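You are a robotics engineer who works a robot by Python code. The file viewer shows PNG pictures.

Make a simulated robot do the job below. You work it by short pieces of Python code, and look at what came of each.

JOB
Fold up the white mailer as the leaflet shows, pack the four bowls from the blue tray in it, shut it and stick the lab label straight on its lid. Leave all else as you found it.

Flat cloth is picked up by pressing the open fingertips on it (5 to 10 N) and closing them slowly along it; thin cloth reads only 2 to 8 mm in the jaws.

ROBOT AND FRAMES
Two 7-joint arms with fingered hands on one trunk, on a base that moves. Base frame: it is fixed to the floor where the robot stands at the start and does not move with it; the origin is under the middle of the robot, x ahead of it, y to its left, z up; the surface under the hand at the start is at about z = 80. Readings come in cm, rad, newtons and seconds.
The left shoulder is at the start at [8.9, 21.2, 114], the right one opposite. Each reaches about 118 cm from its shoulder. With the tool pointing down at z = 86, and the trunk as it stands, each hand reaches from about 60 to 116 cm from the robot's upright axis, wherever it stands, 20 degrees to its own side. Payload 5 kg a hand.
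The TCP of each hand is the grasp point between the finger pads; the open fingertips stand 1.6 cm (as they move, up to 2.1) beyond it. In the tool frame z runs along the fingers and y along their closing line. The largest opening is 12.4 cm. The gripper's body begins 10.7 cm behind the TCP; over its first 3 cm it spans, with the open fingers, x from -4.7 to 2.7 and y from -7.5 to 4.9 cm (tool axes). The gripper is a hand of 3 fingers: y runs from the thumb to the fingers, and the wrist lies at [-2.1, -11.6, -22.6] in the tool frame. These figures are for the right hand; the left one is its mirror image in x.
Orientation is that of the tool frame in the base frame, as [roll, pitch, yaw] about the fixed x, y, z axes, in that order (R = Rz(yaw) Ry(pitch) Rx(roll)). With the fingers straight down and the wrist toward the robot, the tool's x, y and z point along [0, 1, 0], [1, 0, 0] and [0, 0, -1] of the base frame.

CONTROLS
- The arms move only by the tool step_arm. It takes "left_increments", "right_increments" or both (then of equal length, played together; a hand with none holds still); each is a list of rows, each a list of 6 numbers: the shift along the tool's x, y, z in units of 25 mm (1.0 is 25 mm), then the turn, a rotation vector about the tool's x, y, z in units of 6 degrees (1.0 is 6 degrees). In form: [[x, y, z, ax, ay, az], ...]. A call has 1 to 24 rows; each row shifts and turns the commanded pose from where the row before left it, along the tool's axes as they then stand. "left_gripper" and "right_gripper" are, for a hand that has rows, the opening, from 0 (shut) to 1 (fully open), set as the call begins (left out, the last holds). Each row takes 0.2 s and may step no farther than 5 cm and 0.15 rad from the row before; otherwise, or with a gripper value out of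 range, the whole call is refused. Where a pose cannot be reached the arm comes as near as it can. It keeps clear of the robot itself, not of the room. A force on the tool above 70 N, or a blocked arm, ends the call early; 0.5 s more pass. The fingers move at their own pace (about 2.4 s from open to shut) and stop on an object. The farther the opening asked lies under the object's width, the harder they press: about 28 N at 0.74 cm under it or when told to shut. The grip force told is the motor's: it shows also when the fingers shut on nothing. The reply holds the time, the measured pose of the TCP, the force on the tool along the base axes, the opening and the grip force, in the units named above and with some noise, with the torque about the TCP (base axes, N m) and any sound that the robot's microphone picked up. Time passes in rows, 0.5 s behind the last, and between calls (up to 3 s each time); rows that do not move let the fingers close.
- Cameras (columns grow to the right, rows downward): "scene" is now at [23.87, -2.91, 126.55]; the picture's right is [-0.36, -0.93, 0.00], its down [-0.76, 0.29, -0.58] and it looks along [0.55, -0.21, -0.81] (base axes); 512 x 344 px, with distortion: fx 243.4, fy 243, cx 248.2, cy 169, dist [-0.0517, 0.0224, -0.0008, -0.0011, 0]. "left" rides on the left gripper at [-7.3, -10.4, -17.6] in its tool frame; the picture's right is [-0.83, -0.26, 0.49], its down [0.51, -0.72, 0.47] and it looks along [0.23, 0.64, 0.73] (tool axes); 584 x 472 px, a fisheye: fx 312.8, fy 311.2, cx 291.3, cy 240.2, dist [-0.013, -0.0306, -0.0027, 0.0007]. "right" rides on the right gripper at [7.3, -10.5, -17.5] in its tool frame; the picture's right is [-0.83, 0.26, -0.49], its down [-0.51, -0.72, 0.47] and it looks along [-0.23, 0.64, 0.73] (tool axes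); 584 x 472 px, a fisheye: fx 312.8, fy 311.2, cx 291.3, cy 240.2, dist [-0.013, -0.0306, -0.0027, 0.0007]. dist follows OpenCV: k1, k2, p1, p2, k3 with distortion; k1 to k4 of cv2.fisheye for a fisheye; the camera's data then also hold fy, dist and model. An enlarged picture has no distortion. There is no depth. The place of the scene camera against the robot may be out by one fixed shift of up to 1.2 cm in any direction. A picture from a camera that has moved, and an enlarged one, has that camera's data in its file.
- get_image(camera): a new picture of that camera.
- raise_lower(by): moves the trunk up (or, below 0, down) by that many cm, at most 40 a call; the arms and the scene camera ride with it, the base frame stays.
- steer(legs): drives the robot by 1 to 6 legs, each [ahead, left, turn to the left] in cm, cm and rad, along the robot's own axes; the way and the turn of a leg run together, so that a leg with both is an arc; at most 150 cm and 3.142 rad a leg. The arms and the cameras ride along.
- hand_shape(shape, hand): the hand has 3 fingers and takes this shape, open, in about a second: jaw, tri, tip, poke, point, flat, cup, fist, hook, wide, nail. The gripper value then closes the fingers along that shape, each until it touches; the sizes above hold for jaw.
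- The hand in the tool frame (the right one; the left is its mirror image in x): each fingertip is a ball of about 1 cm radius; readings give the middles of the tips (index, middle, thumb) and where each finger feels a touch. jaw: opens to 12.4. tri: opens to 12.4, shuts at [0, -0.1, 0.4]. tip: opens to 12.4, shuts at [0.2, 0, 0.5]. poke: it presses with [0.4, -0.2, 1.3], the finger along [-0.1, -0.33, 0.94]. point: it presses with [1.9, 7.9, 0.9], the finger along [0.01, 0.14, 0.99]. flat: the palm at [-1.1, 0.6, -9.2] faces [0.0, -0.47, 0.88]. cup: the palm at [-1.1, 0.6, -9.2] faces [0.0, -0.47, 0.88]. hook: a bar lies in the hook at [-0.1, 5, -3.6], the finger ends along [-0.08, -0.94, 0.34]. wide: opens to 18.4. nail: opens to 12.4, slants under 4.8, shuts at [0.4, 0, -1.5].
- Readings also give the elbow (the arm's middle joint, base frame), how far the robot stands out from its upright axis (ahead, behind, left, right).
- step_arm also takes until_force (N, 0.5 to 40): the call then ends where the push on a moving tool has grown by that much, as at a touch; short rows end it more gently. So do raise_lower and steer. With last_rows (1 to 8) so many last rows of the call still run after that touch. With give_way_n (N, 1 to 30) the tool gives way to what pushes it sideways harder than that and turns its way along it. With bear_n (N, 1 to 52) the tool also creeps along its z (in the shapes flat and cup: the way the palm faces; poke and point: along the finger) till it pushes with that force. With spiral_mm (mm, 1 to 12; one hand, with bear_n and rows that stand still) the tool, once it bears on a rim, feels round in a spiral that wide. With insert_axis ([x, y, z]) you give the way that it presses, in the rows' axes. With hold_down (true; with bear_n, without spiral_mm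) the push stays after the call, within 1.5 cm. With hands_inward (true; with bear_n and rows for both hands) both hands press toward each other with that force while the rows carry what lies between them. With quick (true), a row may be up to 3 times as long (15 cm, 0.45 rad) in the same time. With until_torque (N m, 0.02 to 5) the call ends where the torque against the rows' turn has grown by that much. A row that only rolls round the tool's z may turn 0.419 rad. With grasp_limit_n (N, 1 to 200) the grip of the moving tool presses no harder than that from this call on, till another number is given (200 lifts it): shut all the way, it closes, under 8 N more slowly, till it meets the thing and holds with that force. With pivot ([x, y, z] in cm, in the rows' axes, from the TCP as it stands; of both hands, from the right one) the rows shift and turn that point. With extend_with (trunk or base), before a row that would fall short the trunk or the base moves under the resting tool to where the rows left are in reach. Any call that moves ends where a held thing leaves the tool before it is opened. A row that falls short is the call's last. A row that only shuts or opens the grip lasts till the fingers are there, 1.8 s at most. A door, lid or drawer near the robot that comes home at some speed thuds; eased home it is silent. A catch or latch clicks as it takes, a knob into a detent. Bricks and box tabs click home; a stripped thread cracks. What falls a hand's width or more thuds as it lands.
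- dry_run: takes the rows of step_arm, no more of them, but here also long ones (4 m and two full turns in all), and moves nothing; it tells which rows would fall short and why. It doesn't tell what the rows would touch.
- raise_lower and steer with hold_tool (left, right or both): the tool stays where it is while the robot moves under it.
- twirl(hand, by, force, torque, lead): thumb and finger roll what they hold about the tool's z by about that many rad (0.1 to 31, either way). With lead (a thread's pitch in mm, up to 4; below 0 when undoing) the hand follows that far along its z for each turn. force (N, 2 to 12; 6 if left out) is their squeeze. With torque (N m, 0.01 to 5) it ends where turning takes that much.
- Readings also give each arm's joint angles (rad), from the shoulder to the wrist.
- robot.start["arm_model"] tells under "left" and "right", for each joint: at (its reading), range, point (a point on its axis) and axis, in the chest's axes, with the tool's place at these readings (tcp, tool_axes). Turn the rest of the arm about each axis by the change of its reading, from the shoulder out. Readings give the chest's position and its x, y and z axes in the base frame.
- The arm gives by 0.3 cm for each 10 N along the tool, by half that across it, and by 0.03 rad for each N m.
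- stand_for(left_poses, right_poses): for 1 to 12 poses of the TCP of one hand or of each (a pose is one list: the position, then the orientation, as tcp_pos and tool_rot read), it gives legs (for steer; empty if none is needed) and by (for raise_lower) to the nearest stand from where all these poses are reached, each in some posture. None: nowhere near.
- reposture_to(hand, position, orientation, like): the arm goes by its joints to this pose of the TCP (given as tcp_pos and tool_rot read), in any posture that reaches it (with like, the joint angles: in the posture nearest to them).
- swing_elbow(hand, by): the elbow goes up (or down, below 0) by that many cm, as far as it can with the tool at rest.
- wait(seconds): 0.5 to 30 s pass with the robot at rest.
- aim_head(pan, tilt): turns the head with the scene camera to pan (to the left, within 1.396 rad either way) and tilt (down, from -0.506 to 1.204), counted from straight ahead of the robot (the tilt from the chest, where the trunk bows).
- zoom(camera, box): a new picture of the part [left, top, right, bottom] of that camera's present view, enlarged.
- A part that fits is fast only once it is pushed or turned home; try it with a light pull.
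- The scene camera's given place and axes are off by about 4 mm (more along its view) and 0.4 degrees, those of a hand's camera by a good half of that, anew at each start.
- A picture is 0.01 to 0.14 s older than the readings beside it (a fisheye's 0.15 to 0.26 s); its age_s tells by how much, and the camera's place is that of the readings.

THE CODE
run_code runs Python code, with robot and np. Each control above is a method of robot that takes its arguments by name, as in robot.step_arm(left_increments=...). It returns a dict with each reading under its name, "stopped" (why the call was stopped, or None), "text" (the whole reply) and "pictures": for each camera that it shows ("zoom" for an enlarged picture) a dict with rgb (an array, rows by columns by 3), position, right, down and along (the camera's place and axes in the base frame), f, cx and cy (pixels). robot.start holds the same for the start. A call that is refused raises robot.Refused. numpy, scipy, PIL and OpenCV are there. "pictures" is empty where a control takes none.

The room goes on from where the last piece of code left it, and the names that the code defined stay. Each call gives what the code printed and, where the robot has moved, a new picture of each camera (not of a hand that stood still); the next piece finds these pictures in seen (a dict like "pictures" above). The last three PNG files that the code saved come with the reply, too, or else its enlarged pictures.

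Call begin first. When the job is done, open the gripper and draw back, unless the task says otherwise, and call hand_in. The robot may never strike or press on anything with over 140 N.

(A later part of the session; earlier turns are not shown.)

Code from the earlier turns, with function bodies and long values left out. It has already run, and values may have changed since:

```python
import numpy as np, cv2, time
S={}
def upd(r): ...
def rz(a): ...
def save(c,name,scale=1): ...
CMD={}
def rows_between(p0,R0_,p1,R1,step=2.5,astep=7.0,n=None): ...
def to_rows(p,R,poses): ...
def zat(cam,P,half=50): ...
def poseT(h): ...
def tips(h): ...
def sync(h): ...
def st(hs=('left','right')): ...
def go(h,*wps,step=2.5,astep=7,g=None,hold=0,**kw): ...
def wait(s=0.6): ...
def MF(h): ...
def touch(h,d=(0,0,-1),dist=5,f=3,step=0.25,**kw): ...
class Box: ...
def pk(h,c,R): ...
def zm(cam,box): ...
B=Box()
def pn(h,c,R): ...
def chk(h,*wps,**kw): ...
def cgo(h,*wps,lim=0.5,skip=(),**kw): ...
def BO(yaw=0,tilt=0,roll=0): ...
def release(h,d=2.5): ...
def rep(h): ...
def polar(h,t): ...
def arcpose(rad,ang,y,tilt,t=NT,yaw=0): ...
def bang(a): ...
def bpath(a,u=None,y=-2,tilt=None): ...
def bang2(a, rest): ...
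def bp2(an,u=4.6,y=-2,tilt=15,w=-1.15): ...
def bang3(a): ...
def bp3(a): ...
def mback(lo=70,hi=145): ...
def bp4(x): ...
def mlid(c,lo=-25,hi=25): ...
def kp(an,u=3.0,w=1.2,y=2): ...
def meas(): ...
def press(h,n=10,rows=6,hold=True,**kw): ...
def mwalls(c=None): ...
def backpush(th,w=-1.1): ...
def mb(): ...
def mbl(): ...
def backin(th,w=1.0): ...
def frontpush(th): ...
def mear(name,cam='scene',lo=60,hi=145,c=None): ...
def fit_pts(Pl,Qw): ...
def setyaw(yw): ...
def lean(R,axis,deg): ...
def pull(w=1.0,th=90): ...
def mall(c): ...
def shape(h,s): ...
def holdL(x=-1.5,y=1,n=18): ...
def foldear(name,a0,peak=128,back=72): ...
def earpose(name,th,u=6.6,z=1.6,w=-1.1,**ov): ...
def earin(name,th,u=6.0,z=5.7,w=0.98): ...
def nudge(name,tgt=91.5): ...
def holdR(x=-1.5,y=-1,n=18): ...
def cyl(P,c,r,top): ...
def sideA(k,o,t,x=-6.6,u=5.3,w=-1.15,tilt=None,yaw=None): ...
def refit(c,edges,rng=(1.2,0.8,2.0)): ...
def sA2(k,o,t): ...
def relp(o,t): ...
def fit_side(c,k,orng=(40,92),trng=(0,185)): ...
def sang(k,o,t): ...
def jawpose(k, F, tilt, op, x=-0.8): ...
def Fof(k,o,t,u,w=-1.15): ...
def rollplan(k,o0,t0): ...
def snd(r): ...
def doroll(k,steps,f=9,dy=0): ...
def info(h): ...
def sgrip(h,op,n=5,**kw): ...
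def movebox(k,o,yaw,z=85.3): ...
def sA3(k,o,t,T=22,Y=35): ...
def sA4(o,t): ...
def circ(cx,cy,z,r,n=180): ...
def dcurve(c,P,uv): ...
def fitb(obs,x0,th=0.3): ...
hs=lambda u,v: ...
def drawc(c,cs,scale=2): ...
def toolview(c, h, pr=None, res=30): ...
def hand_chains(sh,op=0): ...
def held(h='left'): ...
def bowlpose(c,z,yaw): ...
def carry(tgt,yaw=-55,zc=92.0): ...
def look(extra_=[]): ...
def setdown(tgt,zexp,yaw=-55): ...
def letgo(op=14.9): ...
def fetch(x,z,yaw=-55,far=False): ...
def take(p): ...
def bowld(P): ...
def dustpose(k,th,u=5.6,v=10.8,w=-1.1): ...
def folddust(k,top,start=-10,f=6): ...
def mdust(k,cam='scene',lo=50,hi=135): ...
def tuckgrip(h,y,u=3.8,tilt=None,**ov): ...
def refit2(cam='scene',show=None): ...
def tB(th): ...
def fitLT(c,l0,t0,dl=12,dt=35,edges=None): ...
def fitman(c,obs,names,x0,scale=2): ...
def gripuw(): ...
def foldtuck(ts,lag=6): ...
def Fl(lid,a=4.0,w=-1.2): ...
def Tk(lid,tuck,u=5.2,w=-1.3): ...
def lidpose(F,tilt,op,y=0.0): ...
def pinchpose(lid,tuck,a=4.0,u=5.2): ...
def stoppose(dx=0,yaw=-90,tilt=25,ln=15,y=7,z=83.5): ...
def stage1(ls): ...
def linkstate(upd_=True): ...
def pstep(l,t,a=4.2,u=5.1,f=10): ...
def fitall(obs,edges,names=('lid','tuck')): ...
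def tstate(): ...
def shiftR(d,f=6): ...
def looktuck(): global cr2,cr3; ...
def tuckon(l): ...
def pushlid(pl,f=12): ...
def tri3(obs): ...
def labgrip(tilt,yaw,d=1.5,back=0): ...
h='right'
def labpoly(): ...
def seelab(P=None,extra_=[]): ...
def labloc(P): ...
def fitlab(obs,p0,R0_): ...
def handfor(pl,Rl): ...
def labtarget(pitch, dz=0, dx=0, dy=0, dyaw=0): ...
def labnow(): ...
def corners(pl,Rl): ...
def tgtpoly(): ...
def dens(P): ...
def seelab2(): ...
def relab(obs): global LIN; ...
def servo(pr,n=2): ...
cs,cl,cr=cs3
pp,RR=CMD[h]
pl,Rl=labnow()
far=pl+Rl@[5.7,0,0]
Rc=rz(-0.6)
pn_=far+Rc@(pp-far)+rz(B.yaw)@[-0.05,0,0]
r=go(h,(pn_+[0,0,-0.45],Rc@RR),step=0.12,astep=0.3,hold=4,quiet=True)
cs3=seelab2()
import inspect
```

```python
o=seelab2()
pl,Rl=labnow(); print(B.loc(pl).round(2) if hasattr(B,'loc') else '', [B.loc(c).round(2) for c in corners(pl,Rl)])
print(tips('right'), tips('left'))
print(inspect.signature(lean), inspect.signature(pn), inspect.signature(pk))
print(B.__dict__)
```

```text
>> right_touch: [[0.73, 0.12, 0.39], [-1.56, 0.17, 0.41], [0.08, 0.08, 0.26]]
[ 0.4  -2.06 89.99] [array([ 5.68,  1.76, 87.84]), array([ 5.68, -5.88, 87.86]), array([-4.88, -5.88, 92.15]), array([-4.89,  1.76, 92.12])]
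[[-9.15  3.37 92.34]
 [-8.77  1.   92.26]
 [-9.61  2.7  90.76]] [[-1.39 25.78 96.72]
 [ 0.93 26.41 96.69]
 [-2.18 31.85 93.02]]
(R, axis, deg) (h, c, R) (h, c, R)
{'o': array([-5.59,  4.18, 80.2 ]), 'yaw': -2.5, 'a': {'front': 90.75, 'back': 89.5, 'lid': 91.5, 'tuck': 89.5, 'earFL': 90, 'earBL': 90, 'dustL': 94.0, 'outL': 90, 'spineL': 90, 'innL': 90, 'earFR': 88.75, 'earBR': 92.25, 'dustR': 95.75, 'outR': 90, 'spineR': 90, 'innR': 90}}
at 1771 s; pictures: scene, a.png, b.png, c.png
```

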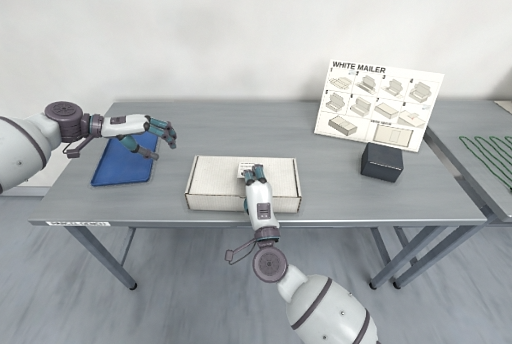

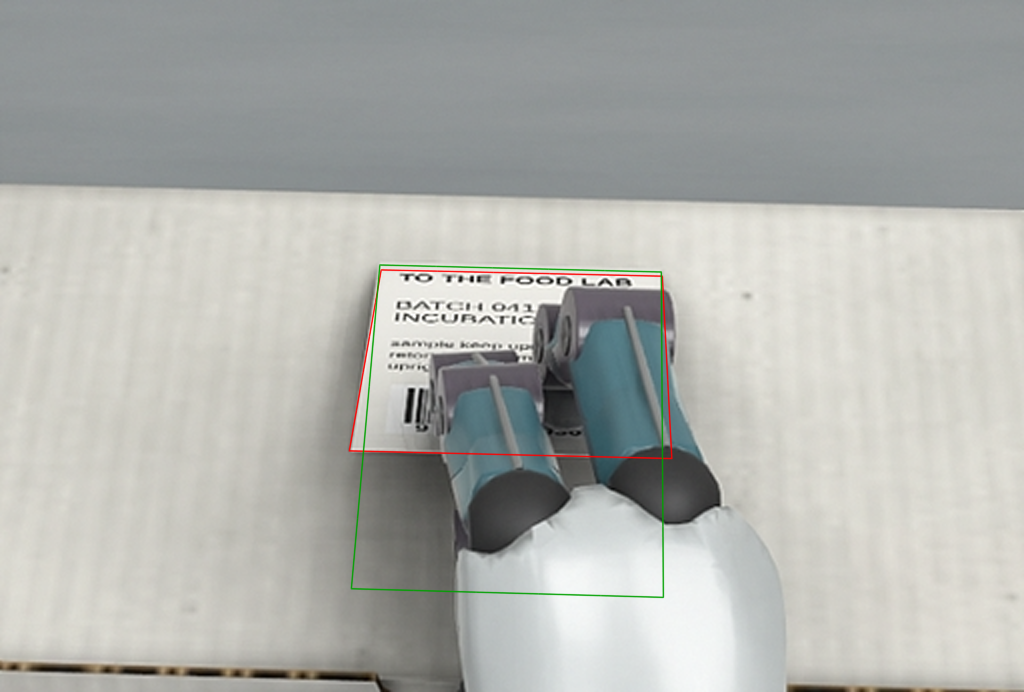

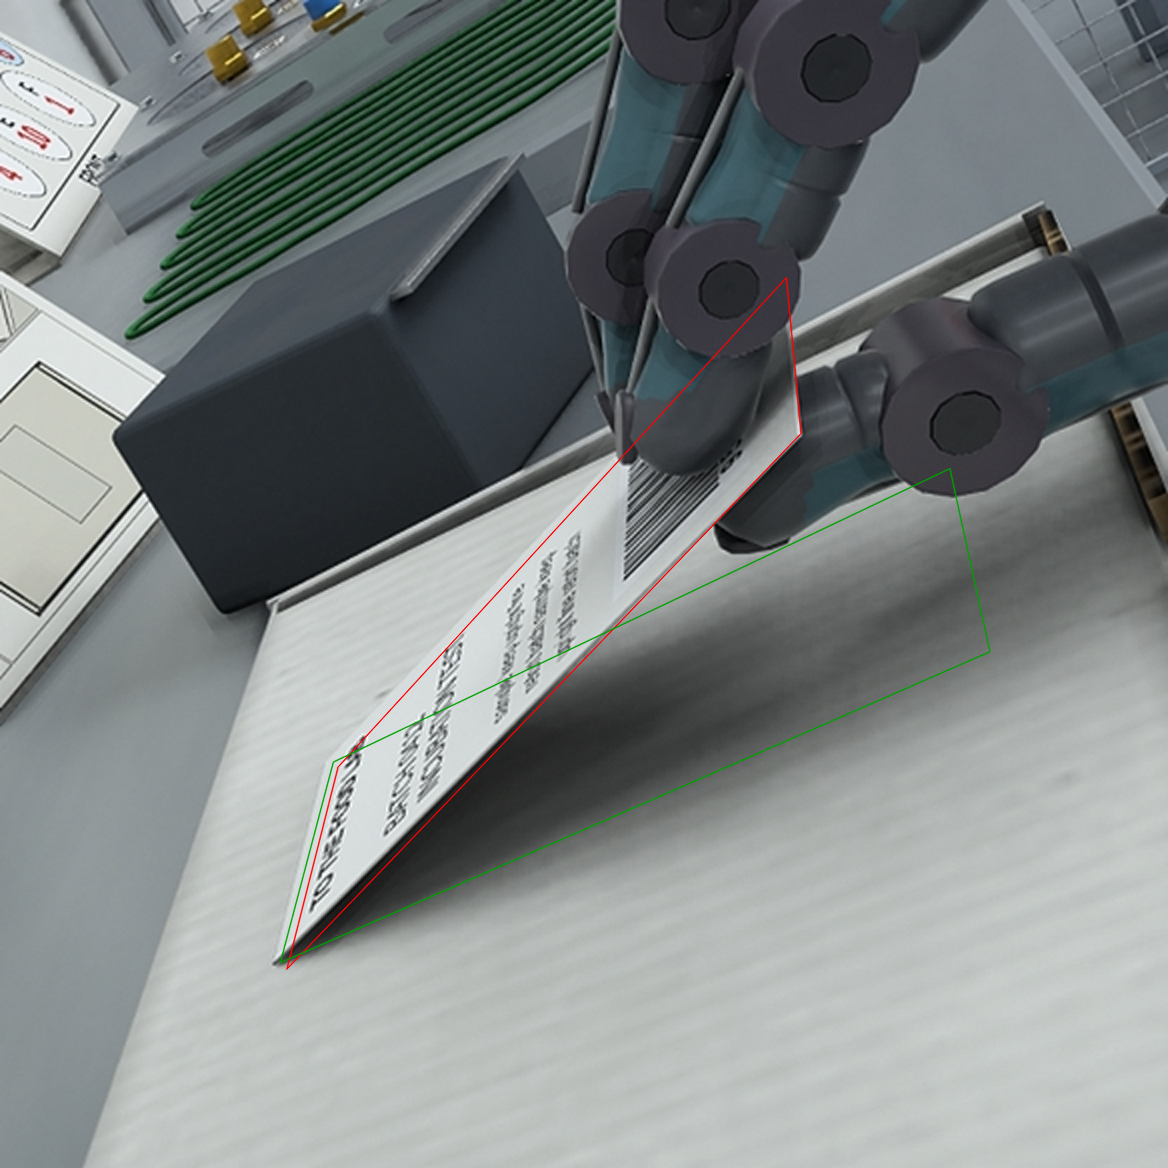

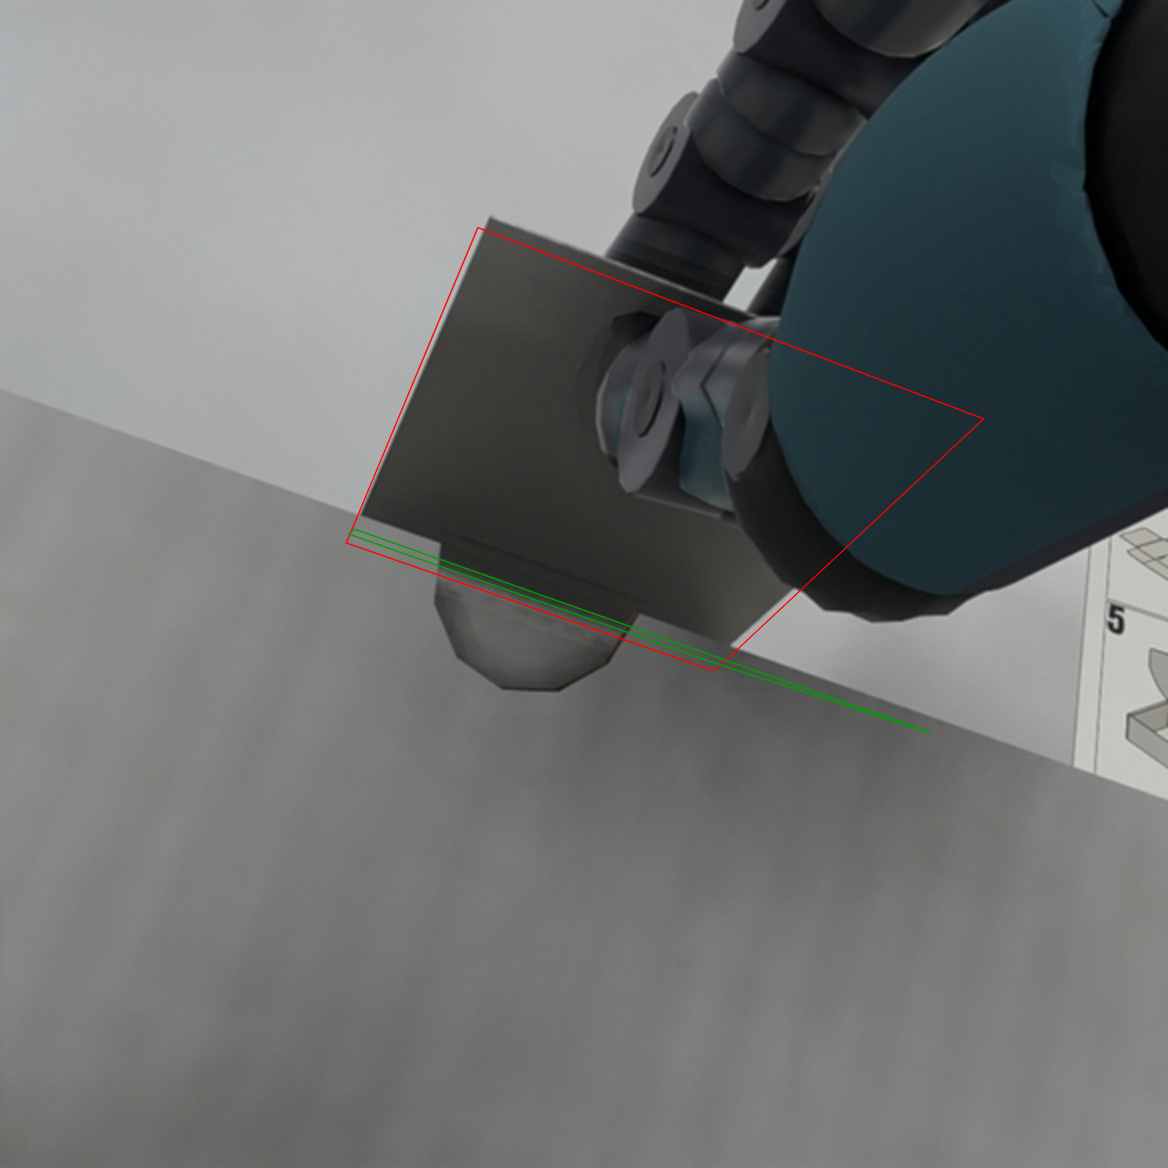

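```python
c=zm('scene',[310,55,450,160]); save(c,'a.png')
c=zm('scene',[365,108,430,156]); save(c,'b.png')
```

```text
at 1771 s; pictures: a.png, b.png
```

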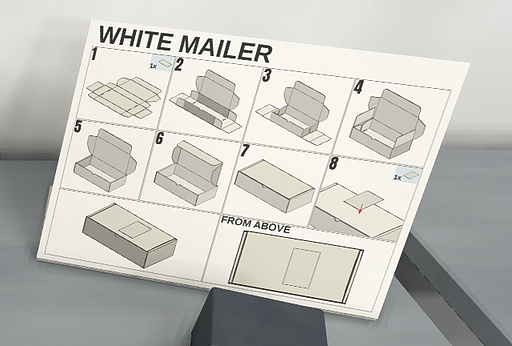

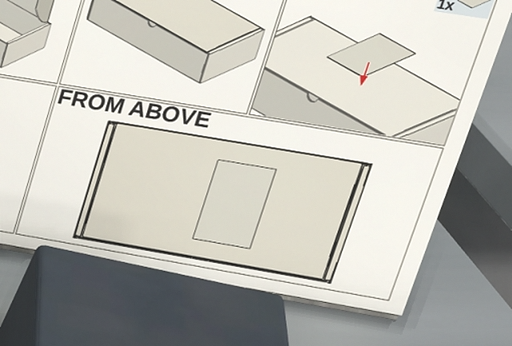

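```python
sgrip('left',3.4)
pL,RL=poseT('left'); TT=(tips('left')-pL)@RL; print(TT.round(2))
def pinpose(x,y,z,yaw=-98,tilt=0,roll=0):
    R=BO(yaw,tilt,roll); mid=(TT[0]+TT[2])/2
    return (B.L([x,y,z])-R@mid,R)
for yw in (-95,-98,-100,-102):
    p,R=pinpose(5.1,-2.03,92,yw); print(yw,[B.loc(p+R@t).round(2) for t in TT])
w1=pinpose(7,8,99); w2=pinpose(5.1,-2.03,96); w3=pinpose(5.1,-2.03,91.5)
print(chk('left',w1,w2,w3))
```

```text
op 3.42 g 0.0 F [0.02 0.2  0.15] tips [[22.41, 96.33], [23.27, 96.24], [27.25, 93.56]] []
[[-0.88  2.75  0.45]
 [ 1.61  2.61  0.49]
 [ 0.05 -2.78  0.27]]
-95 [array([ 4.4 , -4.74, 91.91]), array([ 6.89, -4.82, 91.87]), array([ 5.8 ,  0.68, 92.09])]
-98 [array([ 4.25, -4.7 , 91.91]), array([ 6.74, -4.91, 91.87]), array([ 5.95,  0.64, 92.09])]
-100 [array([ 4.16, -4.67, 91.91]), array([ 6.64, -4.97, 91.87]), array([ 6.04,  0.61, 92.09])]
-102 [array([ 4.07, -4.64, 91.91]), array([ 6.53, -5.02, 91.87]), array([ 6.13,  0.58, 92.09])]
left n 15 minmargin 0.44 q [ 1.74  0.46 -1.52  1.26  1.97 -1.12 -1.11] {}
(array([ 1.74,  0.46, -1.52,  1.26,  1.97, -1.12, -1.11]), {})
at 1772 s; pictures: scene, left
```

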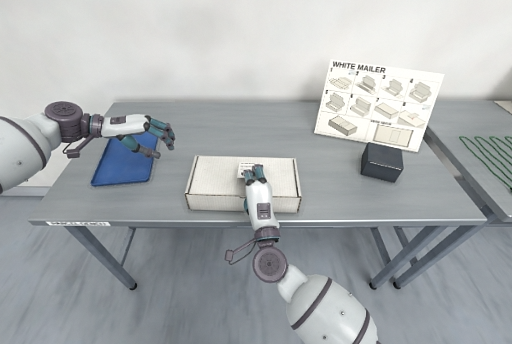

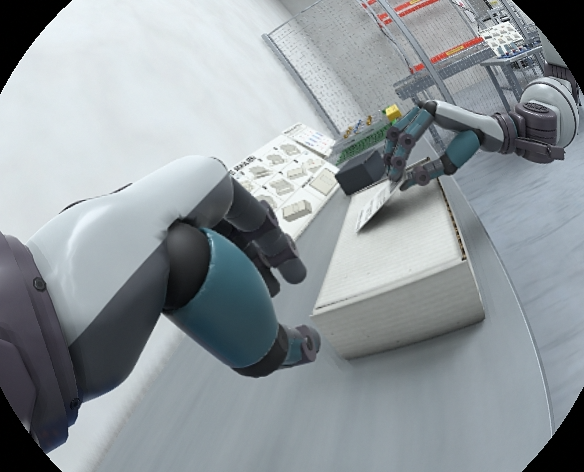

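```python
PY,PT=-80.5,1.9
p,R=pinpose(5.1,-2.03,92,PY,PT); print([B.loc(p+R@t).round(2) for t in TT])
w1=pinpose(7,8,99,PY,PT); w2=pinpose(5.2,-2.03,96,PY,PT); w3=pinpose(5.1,-2.03,91.3,PY,PT)
print(chk('left',w1,w2,w3))
r=cgo('left',w1,w2,w3,step=1.5,hold=3,until_force=4); snd(r); st()
print([B.loc(t).round(2) for t in tips('left')])
P=corners(*labnow()); ctr=P.mean(0)
c=zat('scene',ctr,34); save(drawc(c,[(dens(tgtpoly()),(0,160,0))]),'a.png')
c=zat('left',ctr,120); save(drawc(c,[(dens(tgtpoly()),(0,160,0))]),'b.png')
c=zat('right',ctr,100); save(c,'c.png')
```

```text
[array([ 5.1 , -4.84, 92.  ]), array([ 7.53, -4.29, 91.96]), array([ 5.1 ,  0.78, 92.  ])]
left n 15 minmargin 0.44 q [ 1.76  0.54 -1.58  1.4   1.88 -0.88 -0.77] {}
(array([ 1.76,  0.54, -1.58,  1.4 ,  1.88, -0.88, -0.77]), {})
   >> right_touch: [[0.81, 0.06, 0.42], [-1.61, 0.24, 0.37], [0.17, 0.08, 0.25]]
   >> right_touch: [[0.84, 0.12, 0.43], [-1.54, 0.2, 0.36], [0.07, 0.1, 0.35]]
L p [-0.21  1.88 91.84] F [-0.43 -0.27 -0.1 ] op 3.42 g 0.1 dcmd [ 0.04  0.09 -0.18] 0.1deg mar 0.94 el [-30.  46. 120.]
R p [-9.65  2.58 91.57] F [ 0.29  0.64 -0.1 ] op 0.12 g 7.6 dcmd [-0.02  0.11  0.2 ] 0.2deg mar 0.62 el [-66. -34.  84.]
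[array([ 5.07, -4.93, 91.48]), array([ 7.5 , -4.38, 91.44]), array([ 5.06,  0.68, 91.48])]
at 1787 s; pictures: scene, left, a.png, b.png, c.png
```

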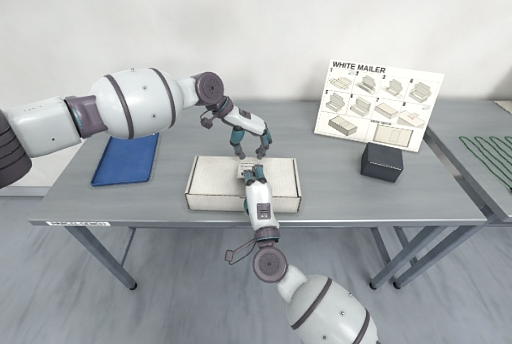

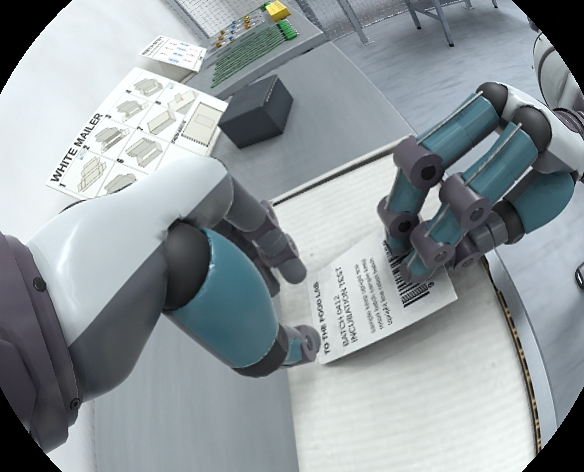

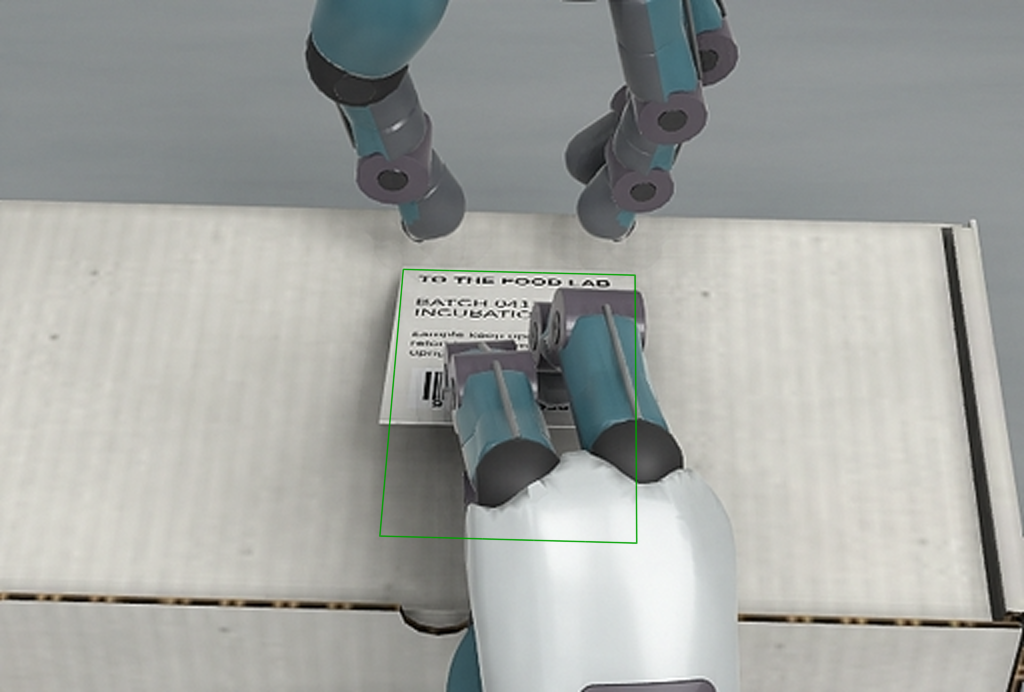

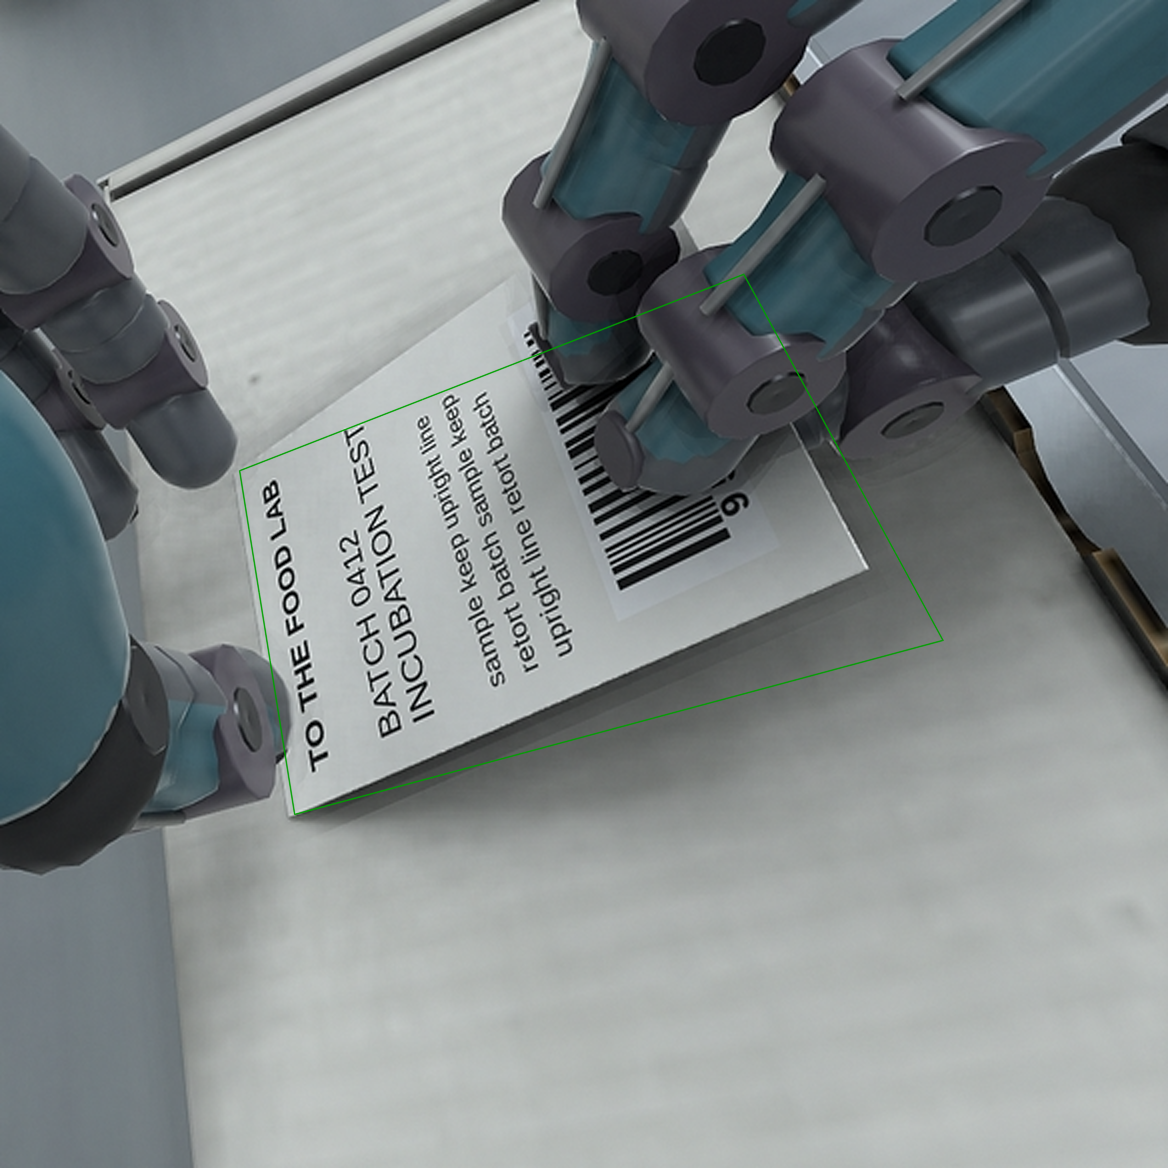

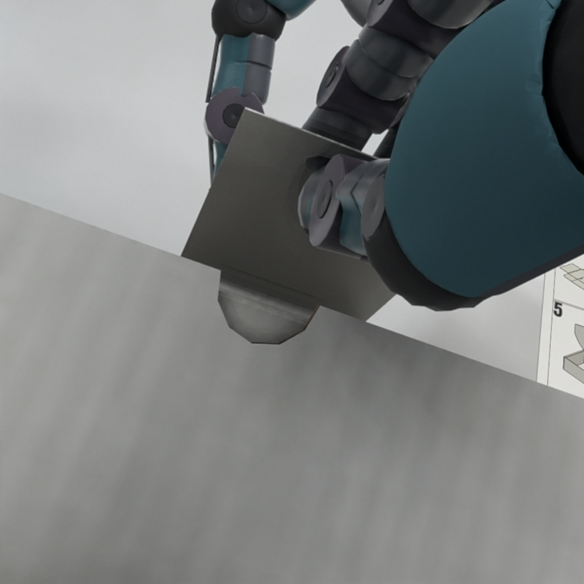

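```python
r=go('left',pinpose(5.05,-1.97,90.0,PY,PT),step=0.3,until_force=2,quiet=True); snd(r); print(r['stopped'])
r=touch('left',dist=1.2,f=1.8,step=0.08,quiet=True); snd(r); print(r['stopped']); 
wait(0.5); st(); print([B.loc(t).round(2) for t in tips('left')], MF('left'), MF('right'))
def see3(hs=34,hl=120,hr=100,ctr=None):
    if ctr is None: ctr=B.L([0,-2.03,89])
    cs=zat('scene',ctr,hs); save(drawc(cs,[(dens(tgtpoly()),(0,160,0))]),'a.png')
    cl=zat('left',ctr,hl); save(drawc(cl,[(dens(tgtpoly()),(0,160,0))]),'b.png')
    cr=None
    if hr: cr=zat('right',ctr,hr); save(cr,'c.png')
    return cs,cl,cr
o=see3()
```

```text
None
   >> right_touch: [[0.76, 0.13, 0.41], [-1.62, 0.19, 0.47], [0.14, 0.16, 0.38]]
   >> stopped in row 6 (left hand): the force on the tool changed by as much as was asked; the commanded pose now lies on the row's line, as far along as the tool got
stopped in row 6 (left hand): the force on the tool changed by as much as was asked; the commanded pose now lies on the row's line, as far along as the tool got
   >> right_touch: [[0.79, 0.15, 0.39], [-1.6, 0.21, 0.41], [0.1, 0.13, 0.3]]
L p [-0.27  1.97 90.39] F [-0.19 -0.07 -0.5 ] op 3.43 g 0.2 dcmd [ 0.   -0.01  0.  ] 0.0deg mar 0.94 el [-30.  45. 119.]
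R p [-9.65  2.58 91.57] F [-0.27 -0.42  0.4 ] op 0.12 g 7.7 dcmd [-0.02  0.11  0.2 ] 0.2deg mar 0.62 el [-66. -34.  84.]
[array([ 5.  , -4.85, 90.03]), array([ 7.43, -4.3 , 89.99]), array([ 4.99,  0.76, 90.03])] [ 0.32 -0.5   0.26] [-0.37 -0.15  0.26]
at 1791 s; pictures: scene, left, a.png, b.png, c.png
```

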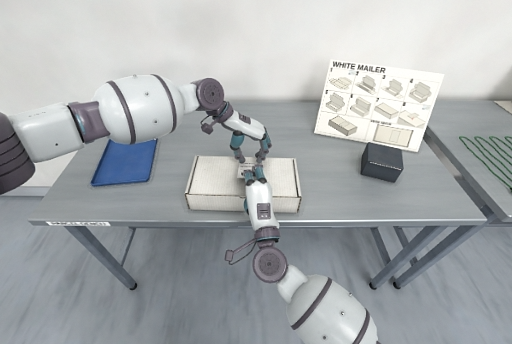

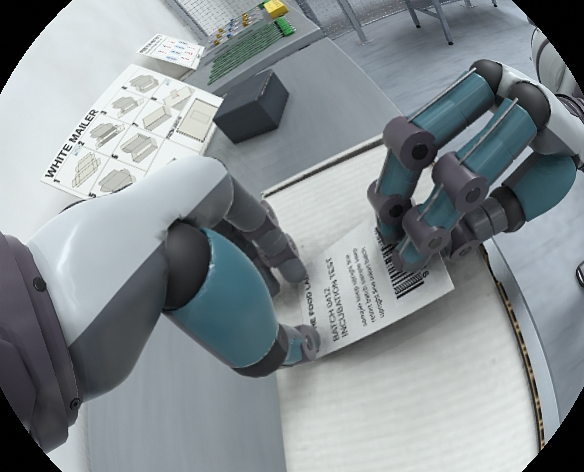

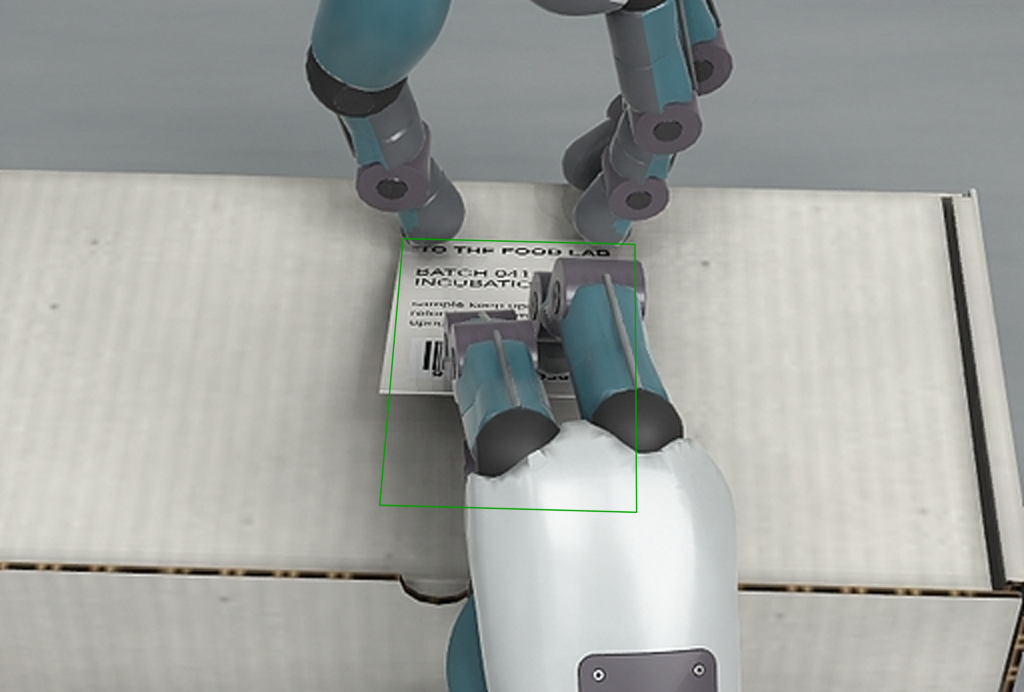

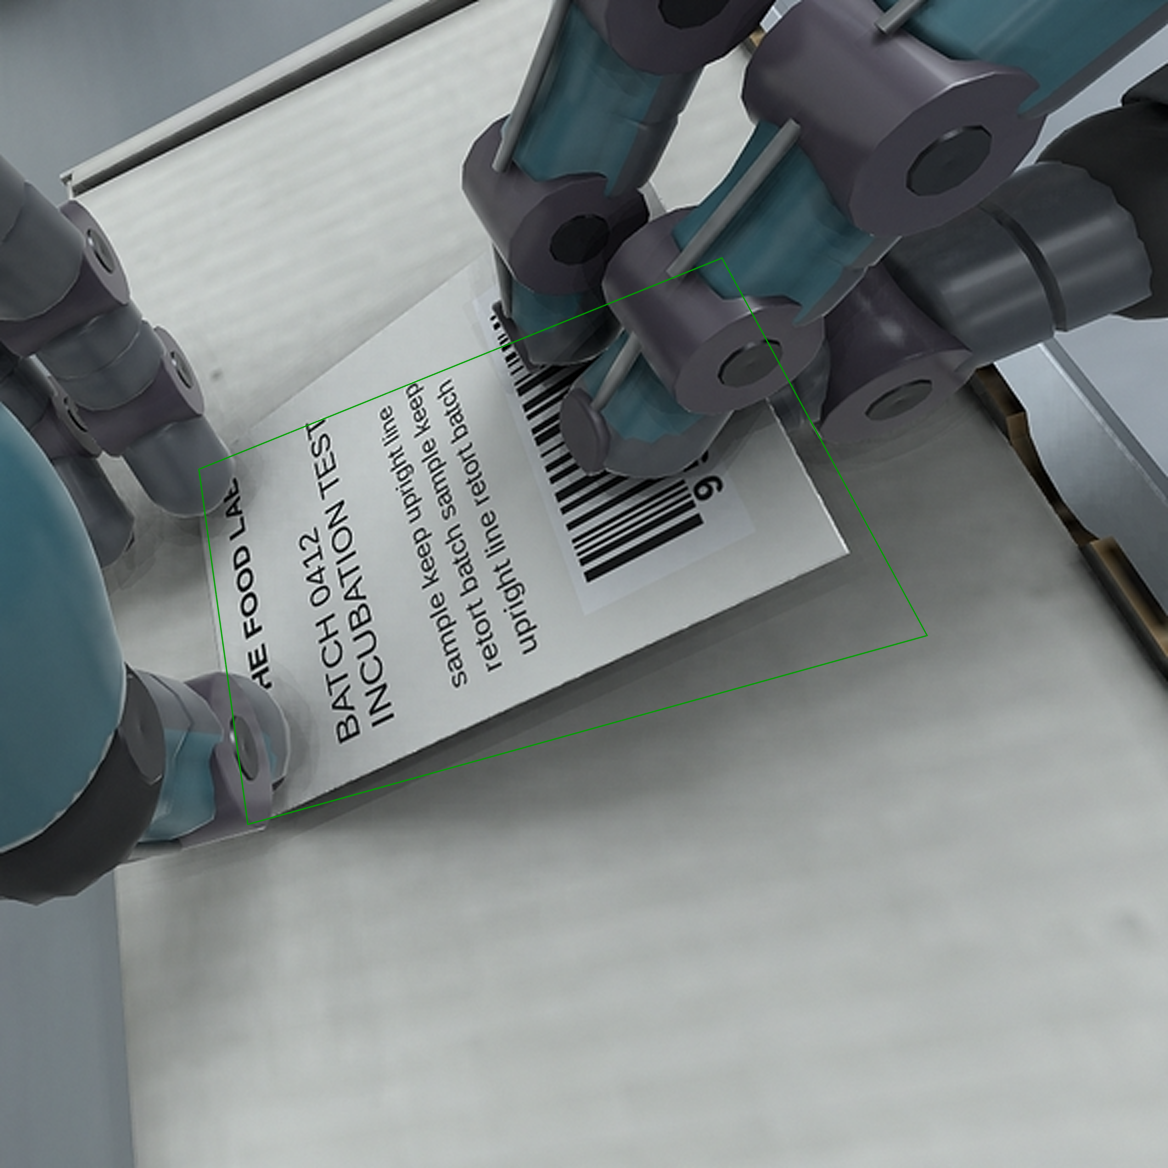

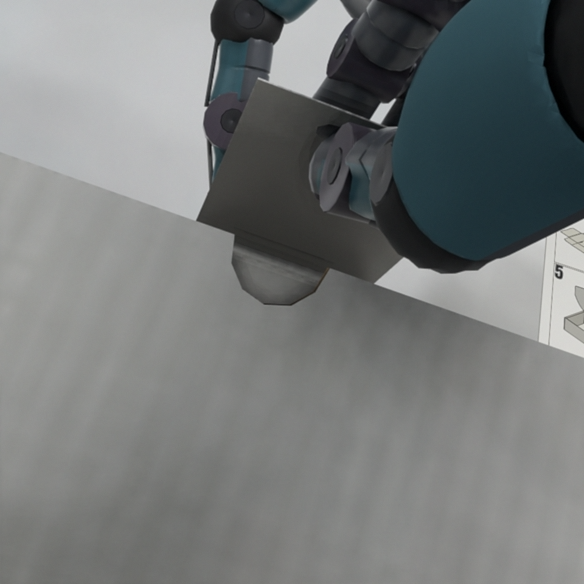

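```python
sgrip('left',2.6)
print([B.loc(t).round(2) for t in tips('left')])
r=press('left',3,rows=12); snd(r); print(r['stopped'])
wait(0.5); st(); print([B.loc(t).round(2) for t in tips('left')], MF('left'), MF('right'))
o=see3()
```

```text
op 2.50 g 0.1 F [-0.02 -0.15  0.23] tips [[-4.44, 90.04], [-4.0, 90.07], [0.39, 89.9]] [False, False, True]
[array([ 4.98, -4.44, 90.04]), array([ 7.36, -4.  , 90.07]), array([ 5.  ,  0.39, 89.9 ])]
   >> left_still pressing with: 3
   >> left_touch: [-, -, [-0.5, -2.77, 1.62]]
   >> right_touch: [[0.74, 0.19, 0.47], [-1.58, 0.21, 0.41], [0.19, -0.04, 0.26]]
None
   >> left_still pressing with: 3
   >> left_touch: [-, -, [-0.52, -2.75, 1.6]]
   >> right_touch: [[0.76, 0.06, 0.39], [-1.61, 0.23, 0.42], [0.07, 0.03, 0.25]]
L p [-0.29  2.06 90.19] F [ 0.35 -0.08  4.3 ] op 2.69 g 0.0 dcmd [-0.01 -0.    0.01] 0.0deg mar 0.94 el [-30.  46. 120.]
R p [-9.67  2.57 91.59] F [-0.22  0.02 -0.9 ] op 0.12 g 7.9 dcmd [0.   0.12 0.18] 0.2deg mar 0.62 el [-66. -34.  84.]
[array([ 4.95, -4.34, 89.82]), array([ 7.33, -3.9 , 89.85]), array([ 4.99,  0.44, 89.81])] [ 1.21 -0.67  2.63] [-0.56 -0.18 -0.11]
at 1795 s; pictures: scene, left, a.png, b.png, c.png
```

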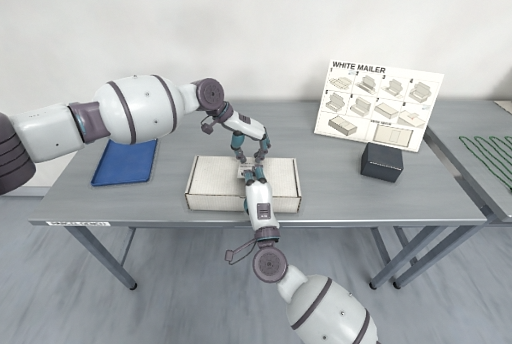

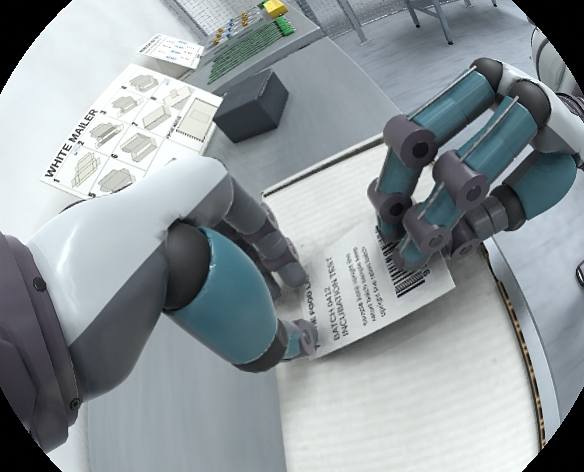

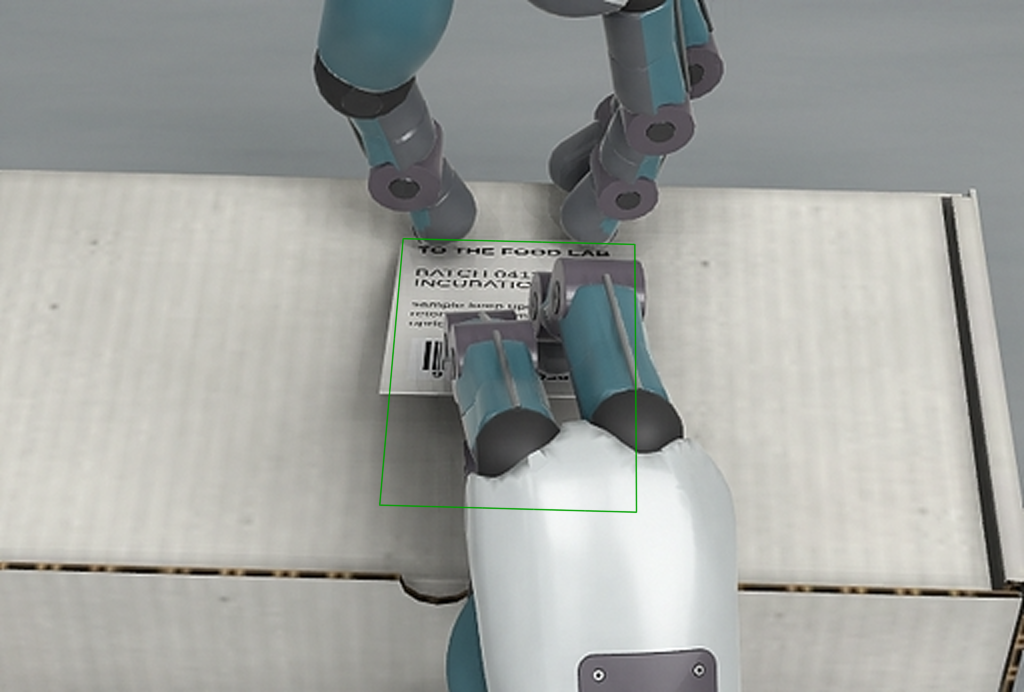

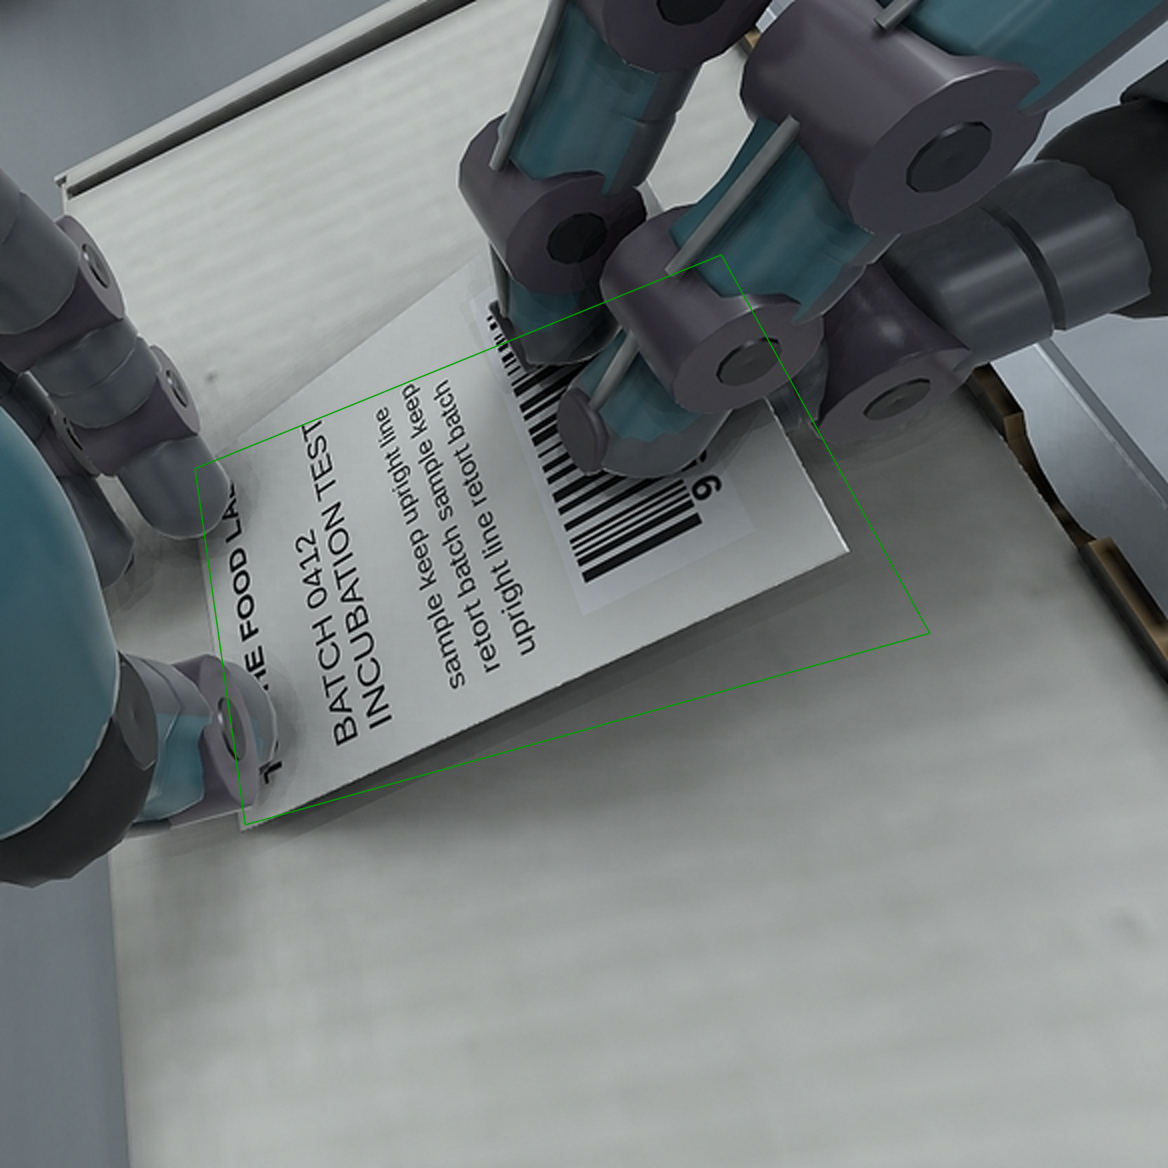

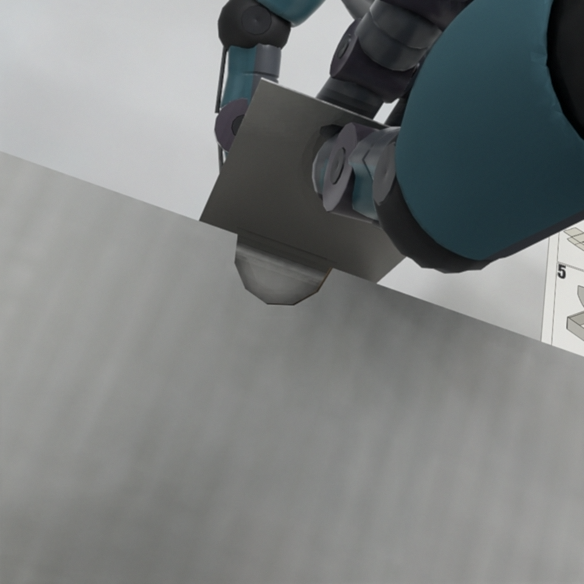

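```python
def beargo(h,p,R,n,step=0.2,astep=0.7,hold=4,**kw):
    sync(h)
    rows=to_rows(*CMD[h],rows_between(*CMD[h],p,R,step,astep))+[[0]*6]*hold
    a={h+'_increments':rows,'bear_n':n,'hold_down':True}; a.update(kw)
    r=upd(robot.step_arm(**a)); sync(h); snd(r); return r
pL,RL=poseT('left'); cp=pL+RL@np.array([-0.5,-2.76,1.6])
R=BO(PY,0.2); p=cp-R@np.array([-0.5,-2.76,1.6])
r=beargo('left',p,R,3.5); print(r['stopped'])
wait(0.5); st(); print([B.loc(t).round(2) for t in tips('left')], MF('left'), MF('right'))
```

```text
None
   >> left_still pressing with: 3.5
   >> left_touch: [-, -, [-0.52, -2.87, 1.67]]
   >> right_touch: [[0.74, 0.14, 0.38], [-1.66, 0.18, 0.42], [0.11, -0.05, 0.36]]
L p [-0.31  1.93 90.17] F [ 0.56 -1.5   4.1 ] op 2.58 g 0.0 dcmd [0.   0.   0.02] 0.0deg mar 0.93 el [-30.  45. 120.]
R p [-9.68  2.57 91.58] F [-0.47  0.68 -0.8 ] op 0.12 g 7.8 dcmd [0.01 0.12 0.19] 0.2deg mar 0.62 el [-66. -34.  84.]
[array([ 4.93, -4.46, 89.74]), array([ 7.31, -4.02, 89.78]), array([ 5.  ,  0.39, 89.74])] [ 0.24 -0.62  3.93] [0.12 0.29 0.25]
at 1798 s; pictures: scene
```

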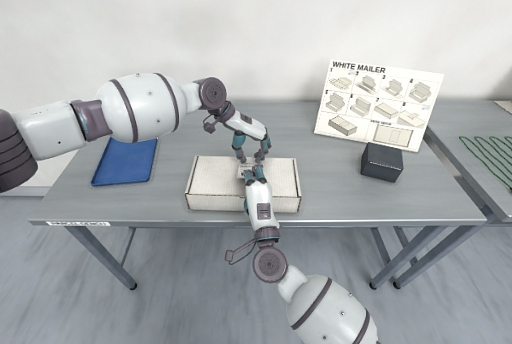

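```python
for tl in (-1.5,-3.0,-4.5):
    pL,RL=poseT('left'); cp=pL+RL@np.array([-0.5,-2.8,1.6])
    R=BO(PY,tl); p=cp-R@np.array([-0.5,-2.8,1.6])
    r=beargo('left',p,R,3.5); print(tl,r['stopped'],r.get('left_touch'))
    r=wait(0.5); print([B.loc(t).round(2) for t in tips('left')], MF('left'))
    lt=S.get('left_touch'); print(lt)
    if lt is not None and lt[0] is not None and len(np.atleast_1d(lt[0]))==3: break
st(); o=see3()
```

```text
-1.5 None [[-1.37, 2.27, 1.7], None, None]
   >> left_still pressing with: 3.5
   >> left_touch: [[-1.45, 2.34, 1.64], -, -]
   >> right_touch: [[0.82, 0.09, 0.44], [-1.57, 0.16, 0.34], [0.09, -0.01, 0.3]]
[array([ 4.98, -4.39, 89.71]), array([ 7.48, -4.08, 89.77]), array([ 5.15,  0.32, 90.03])] [1.54 0.07 4.35]
[[-1.45, 2.34, 1.64], None, None]
L p [-0.15  1.86 90.22] F [1.64 0.18 3.3 ] op 2.75 g 0.1 dcmd [-0.02 -0.02  0.01] 0.1deg mar 0.92 el [-30.  45. 120.]
R p [-9.76  2.67 91.6 ] F [-1.53  0.39  0.4 ] op 0.12 g 7.3 dcmd [0.09 0.01 0.17] 0.2deg mar 0.62 el [-66. -34.  84.]
at 1800 s; pictures: scene, a.png, b.png, c.png
```

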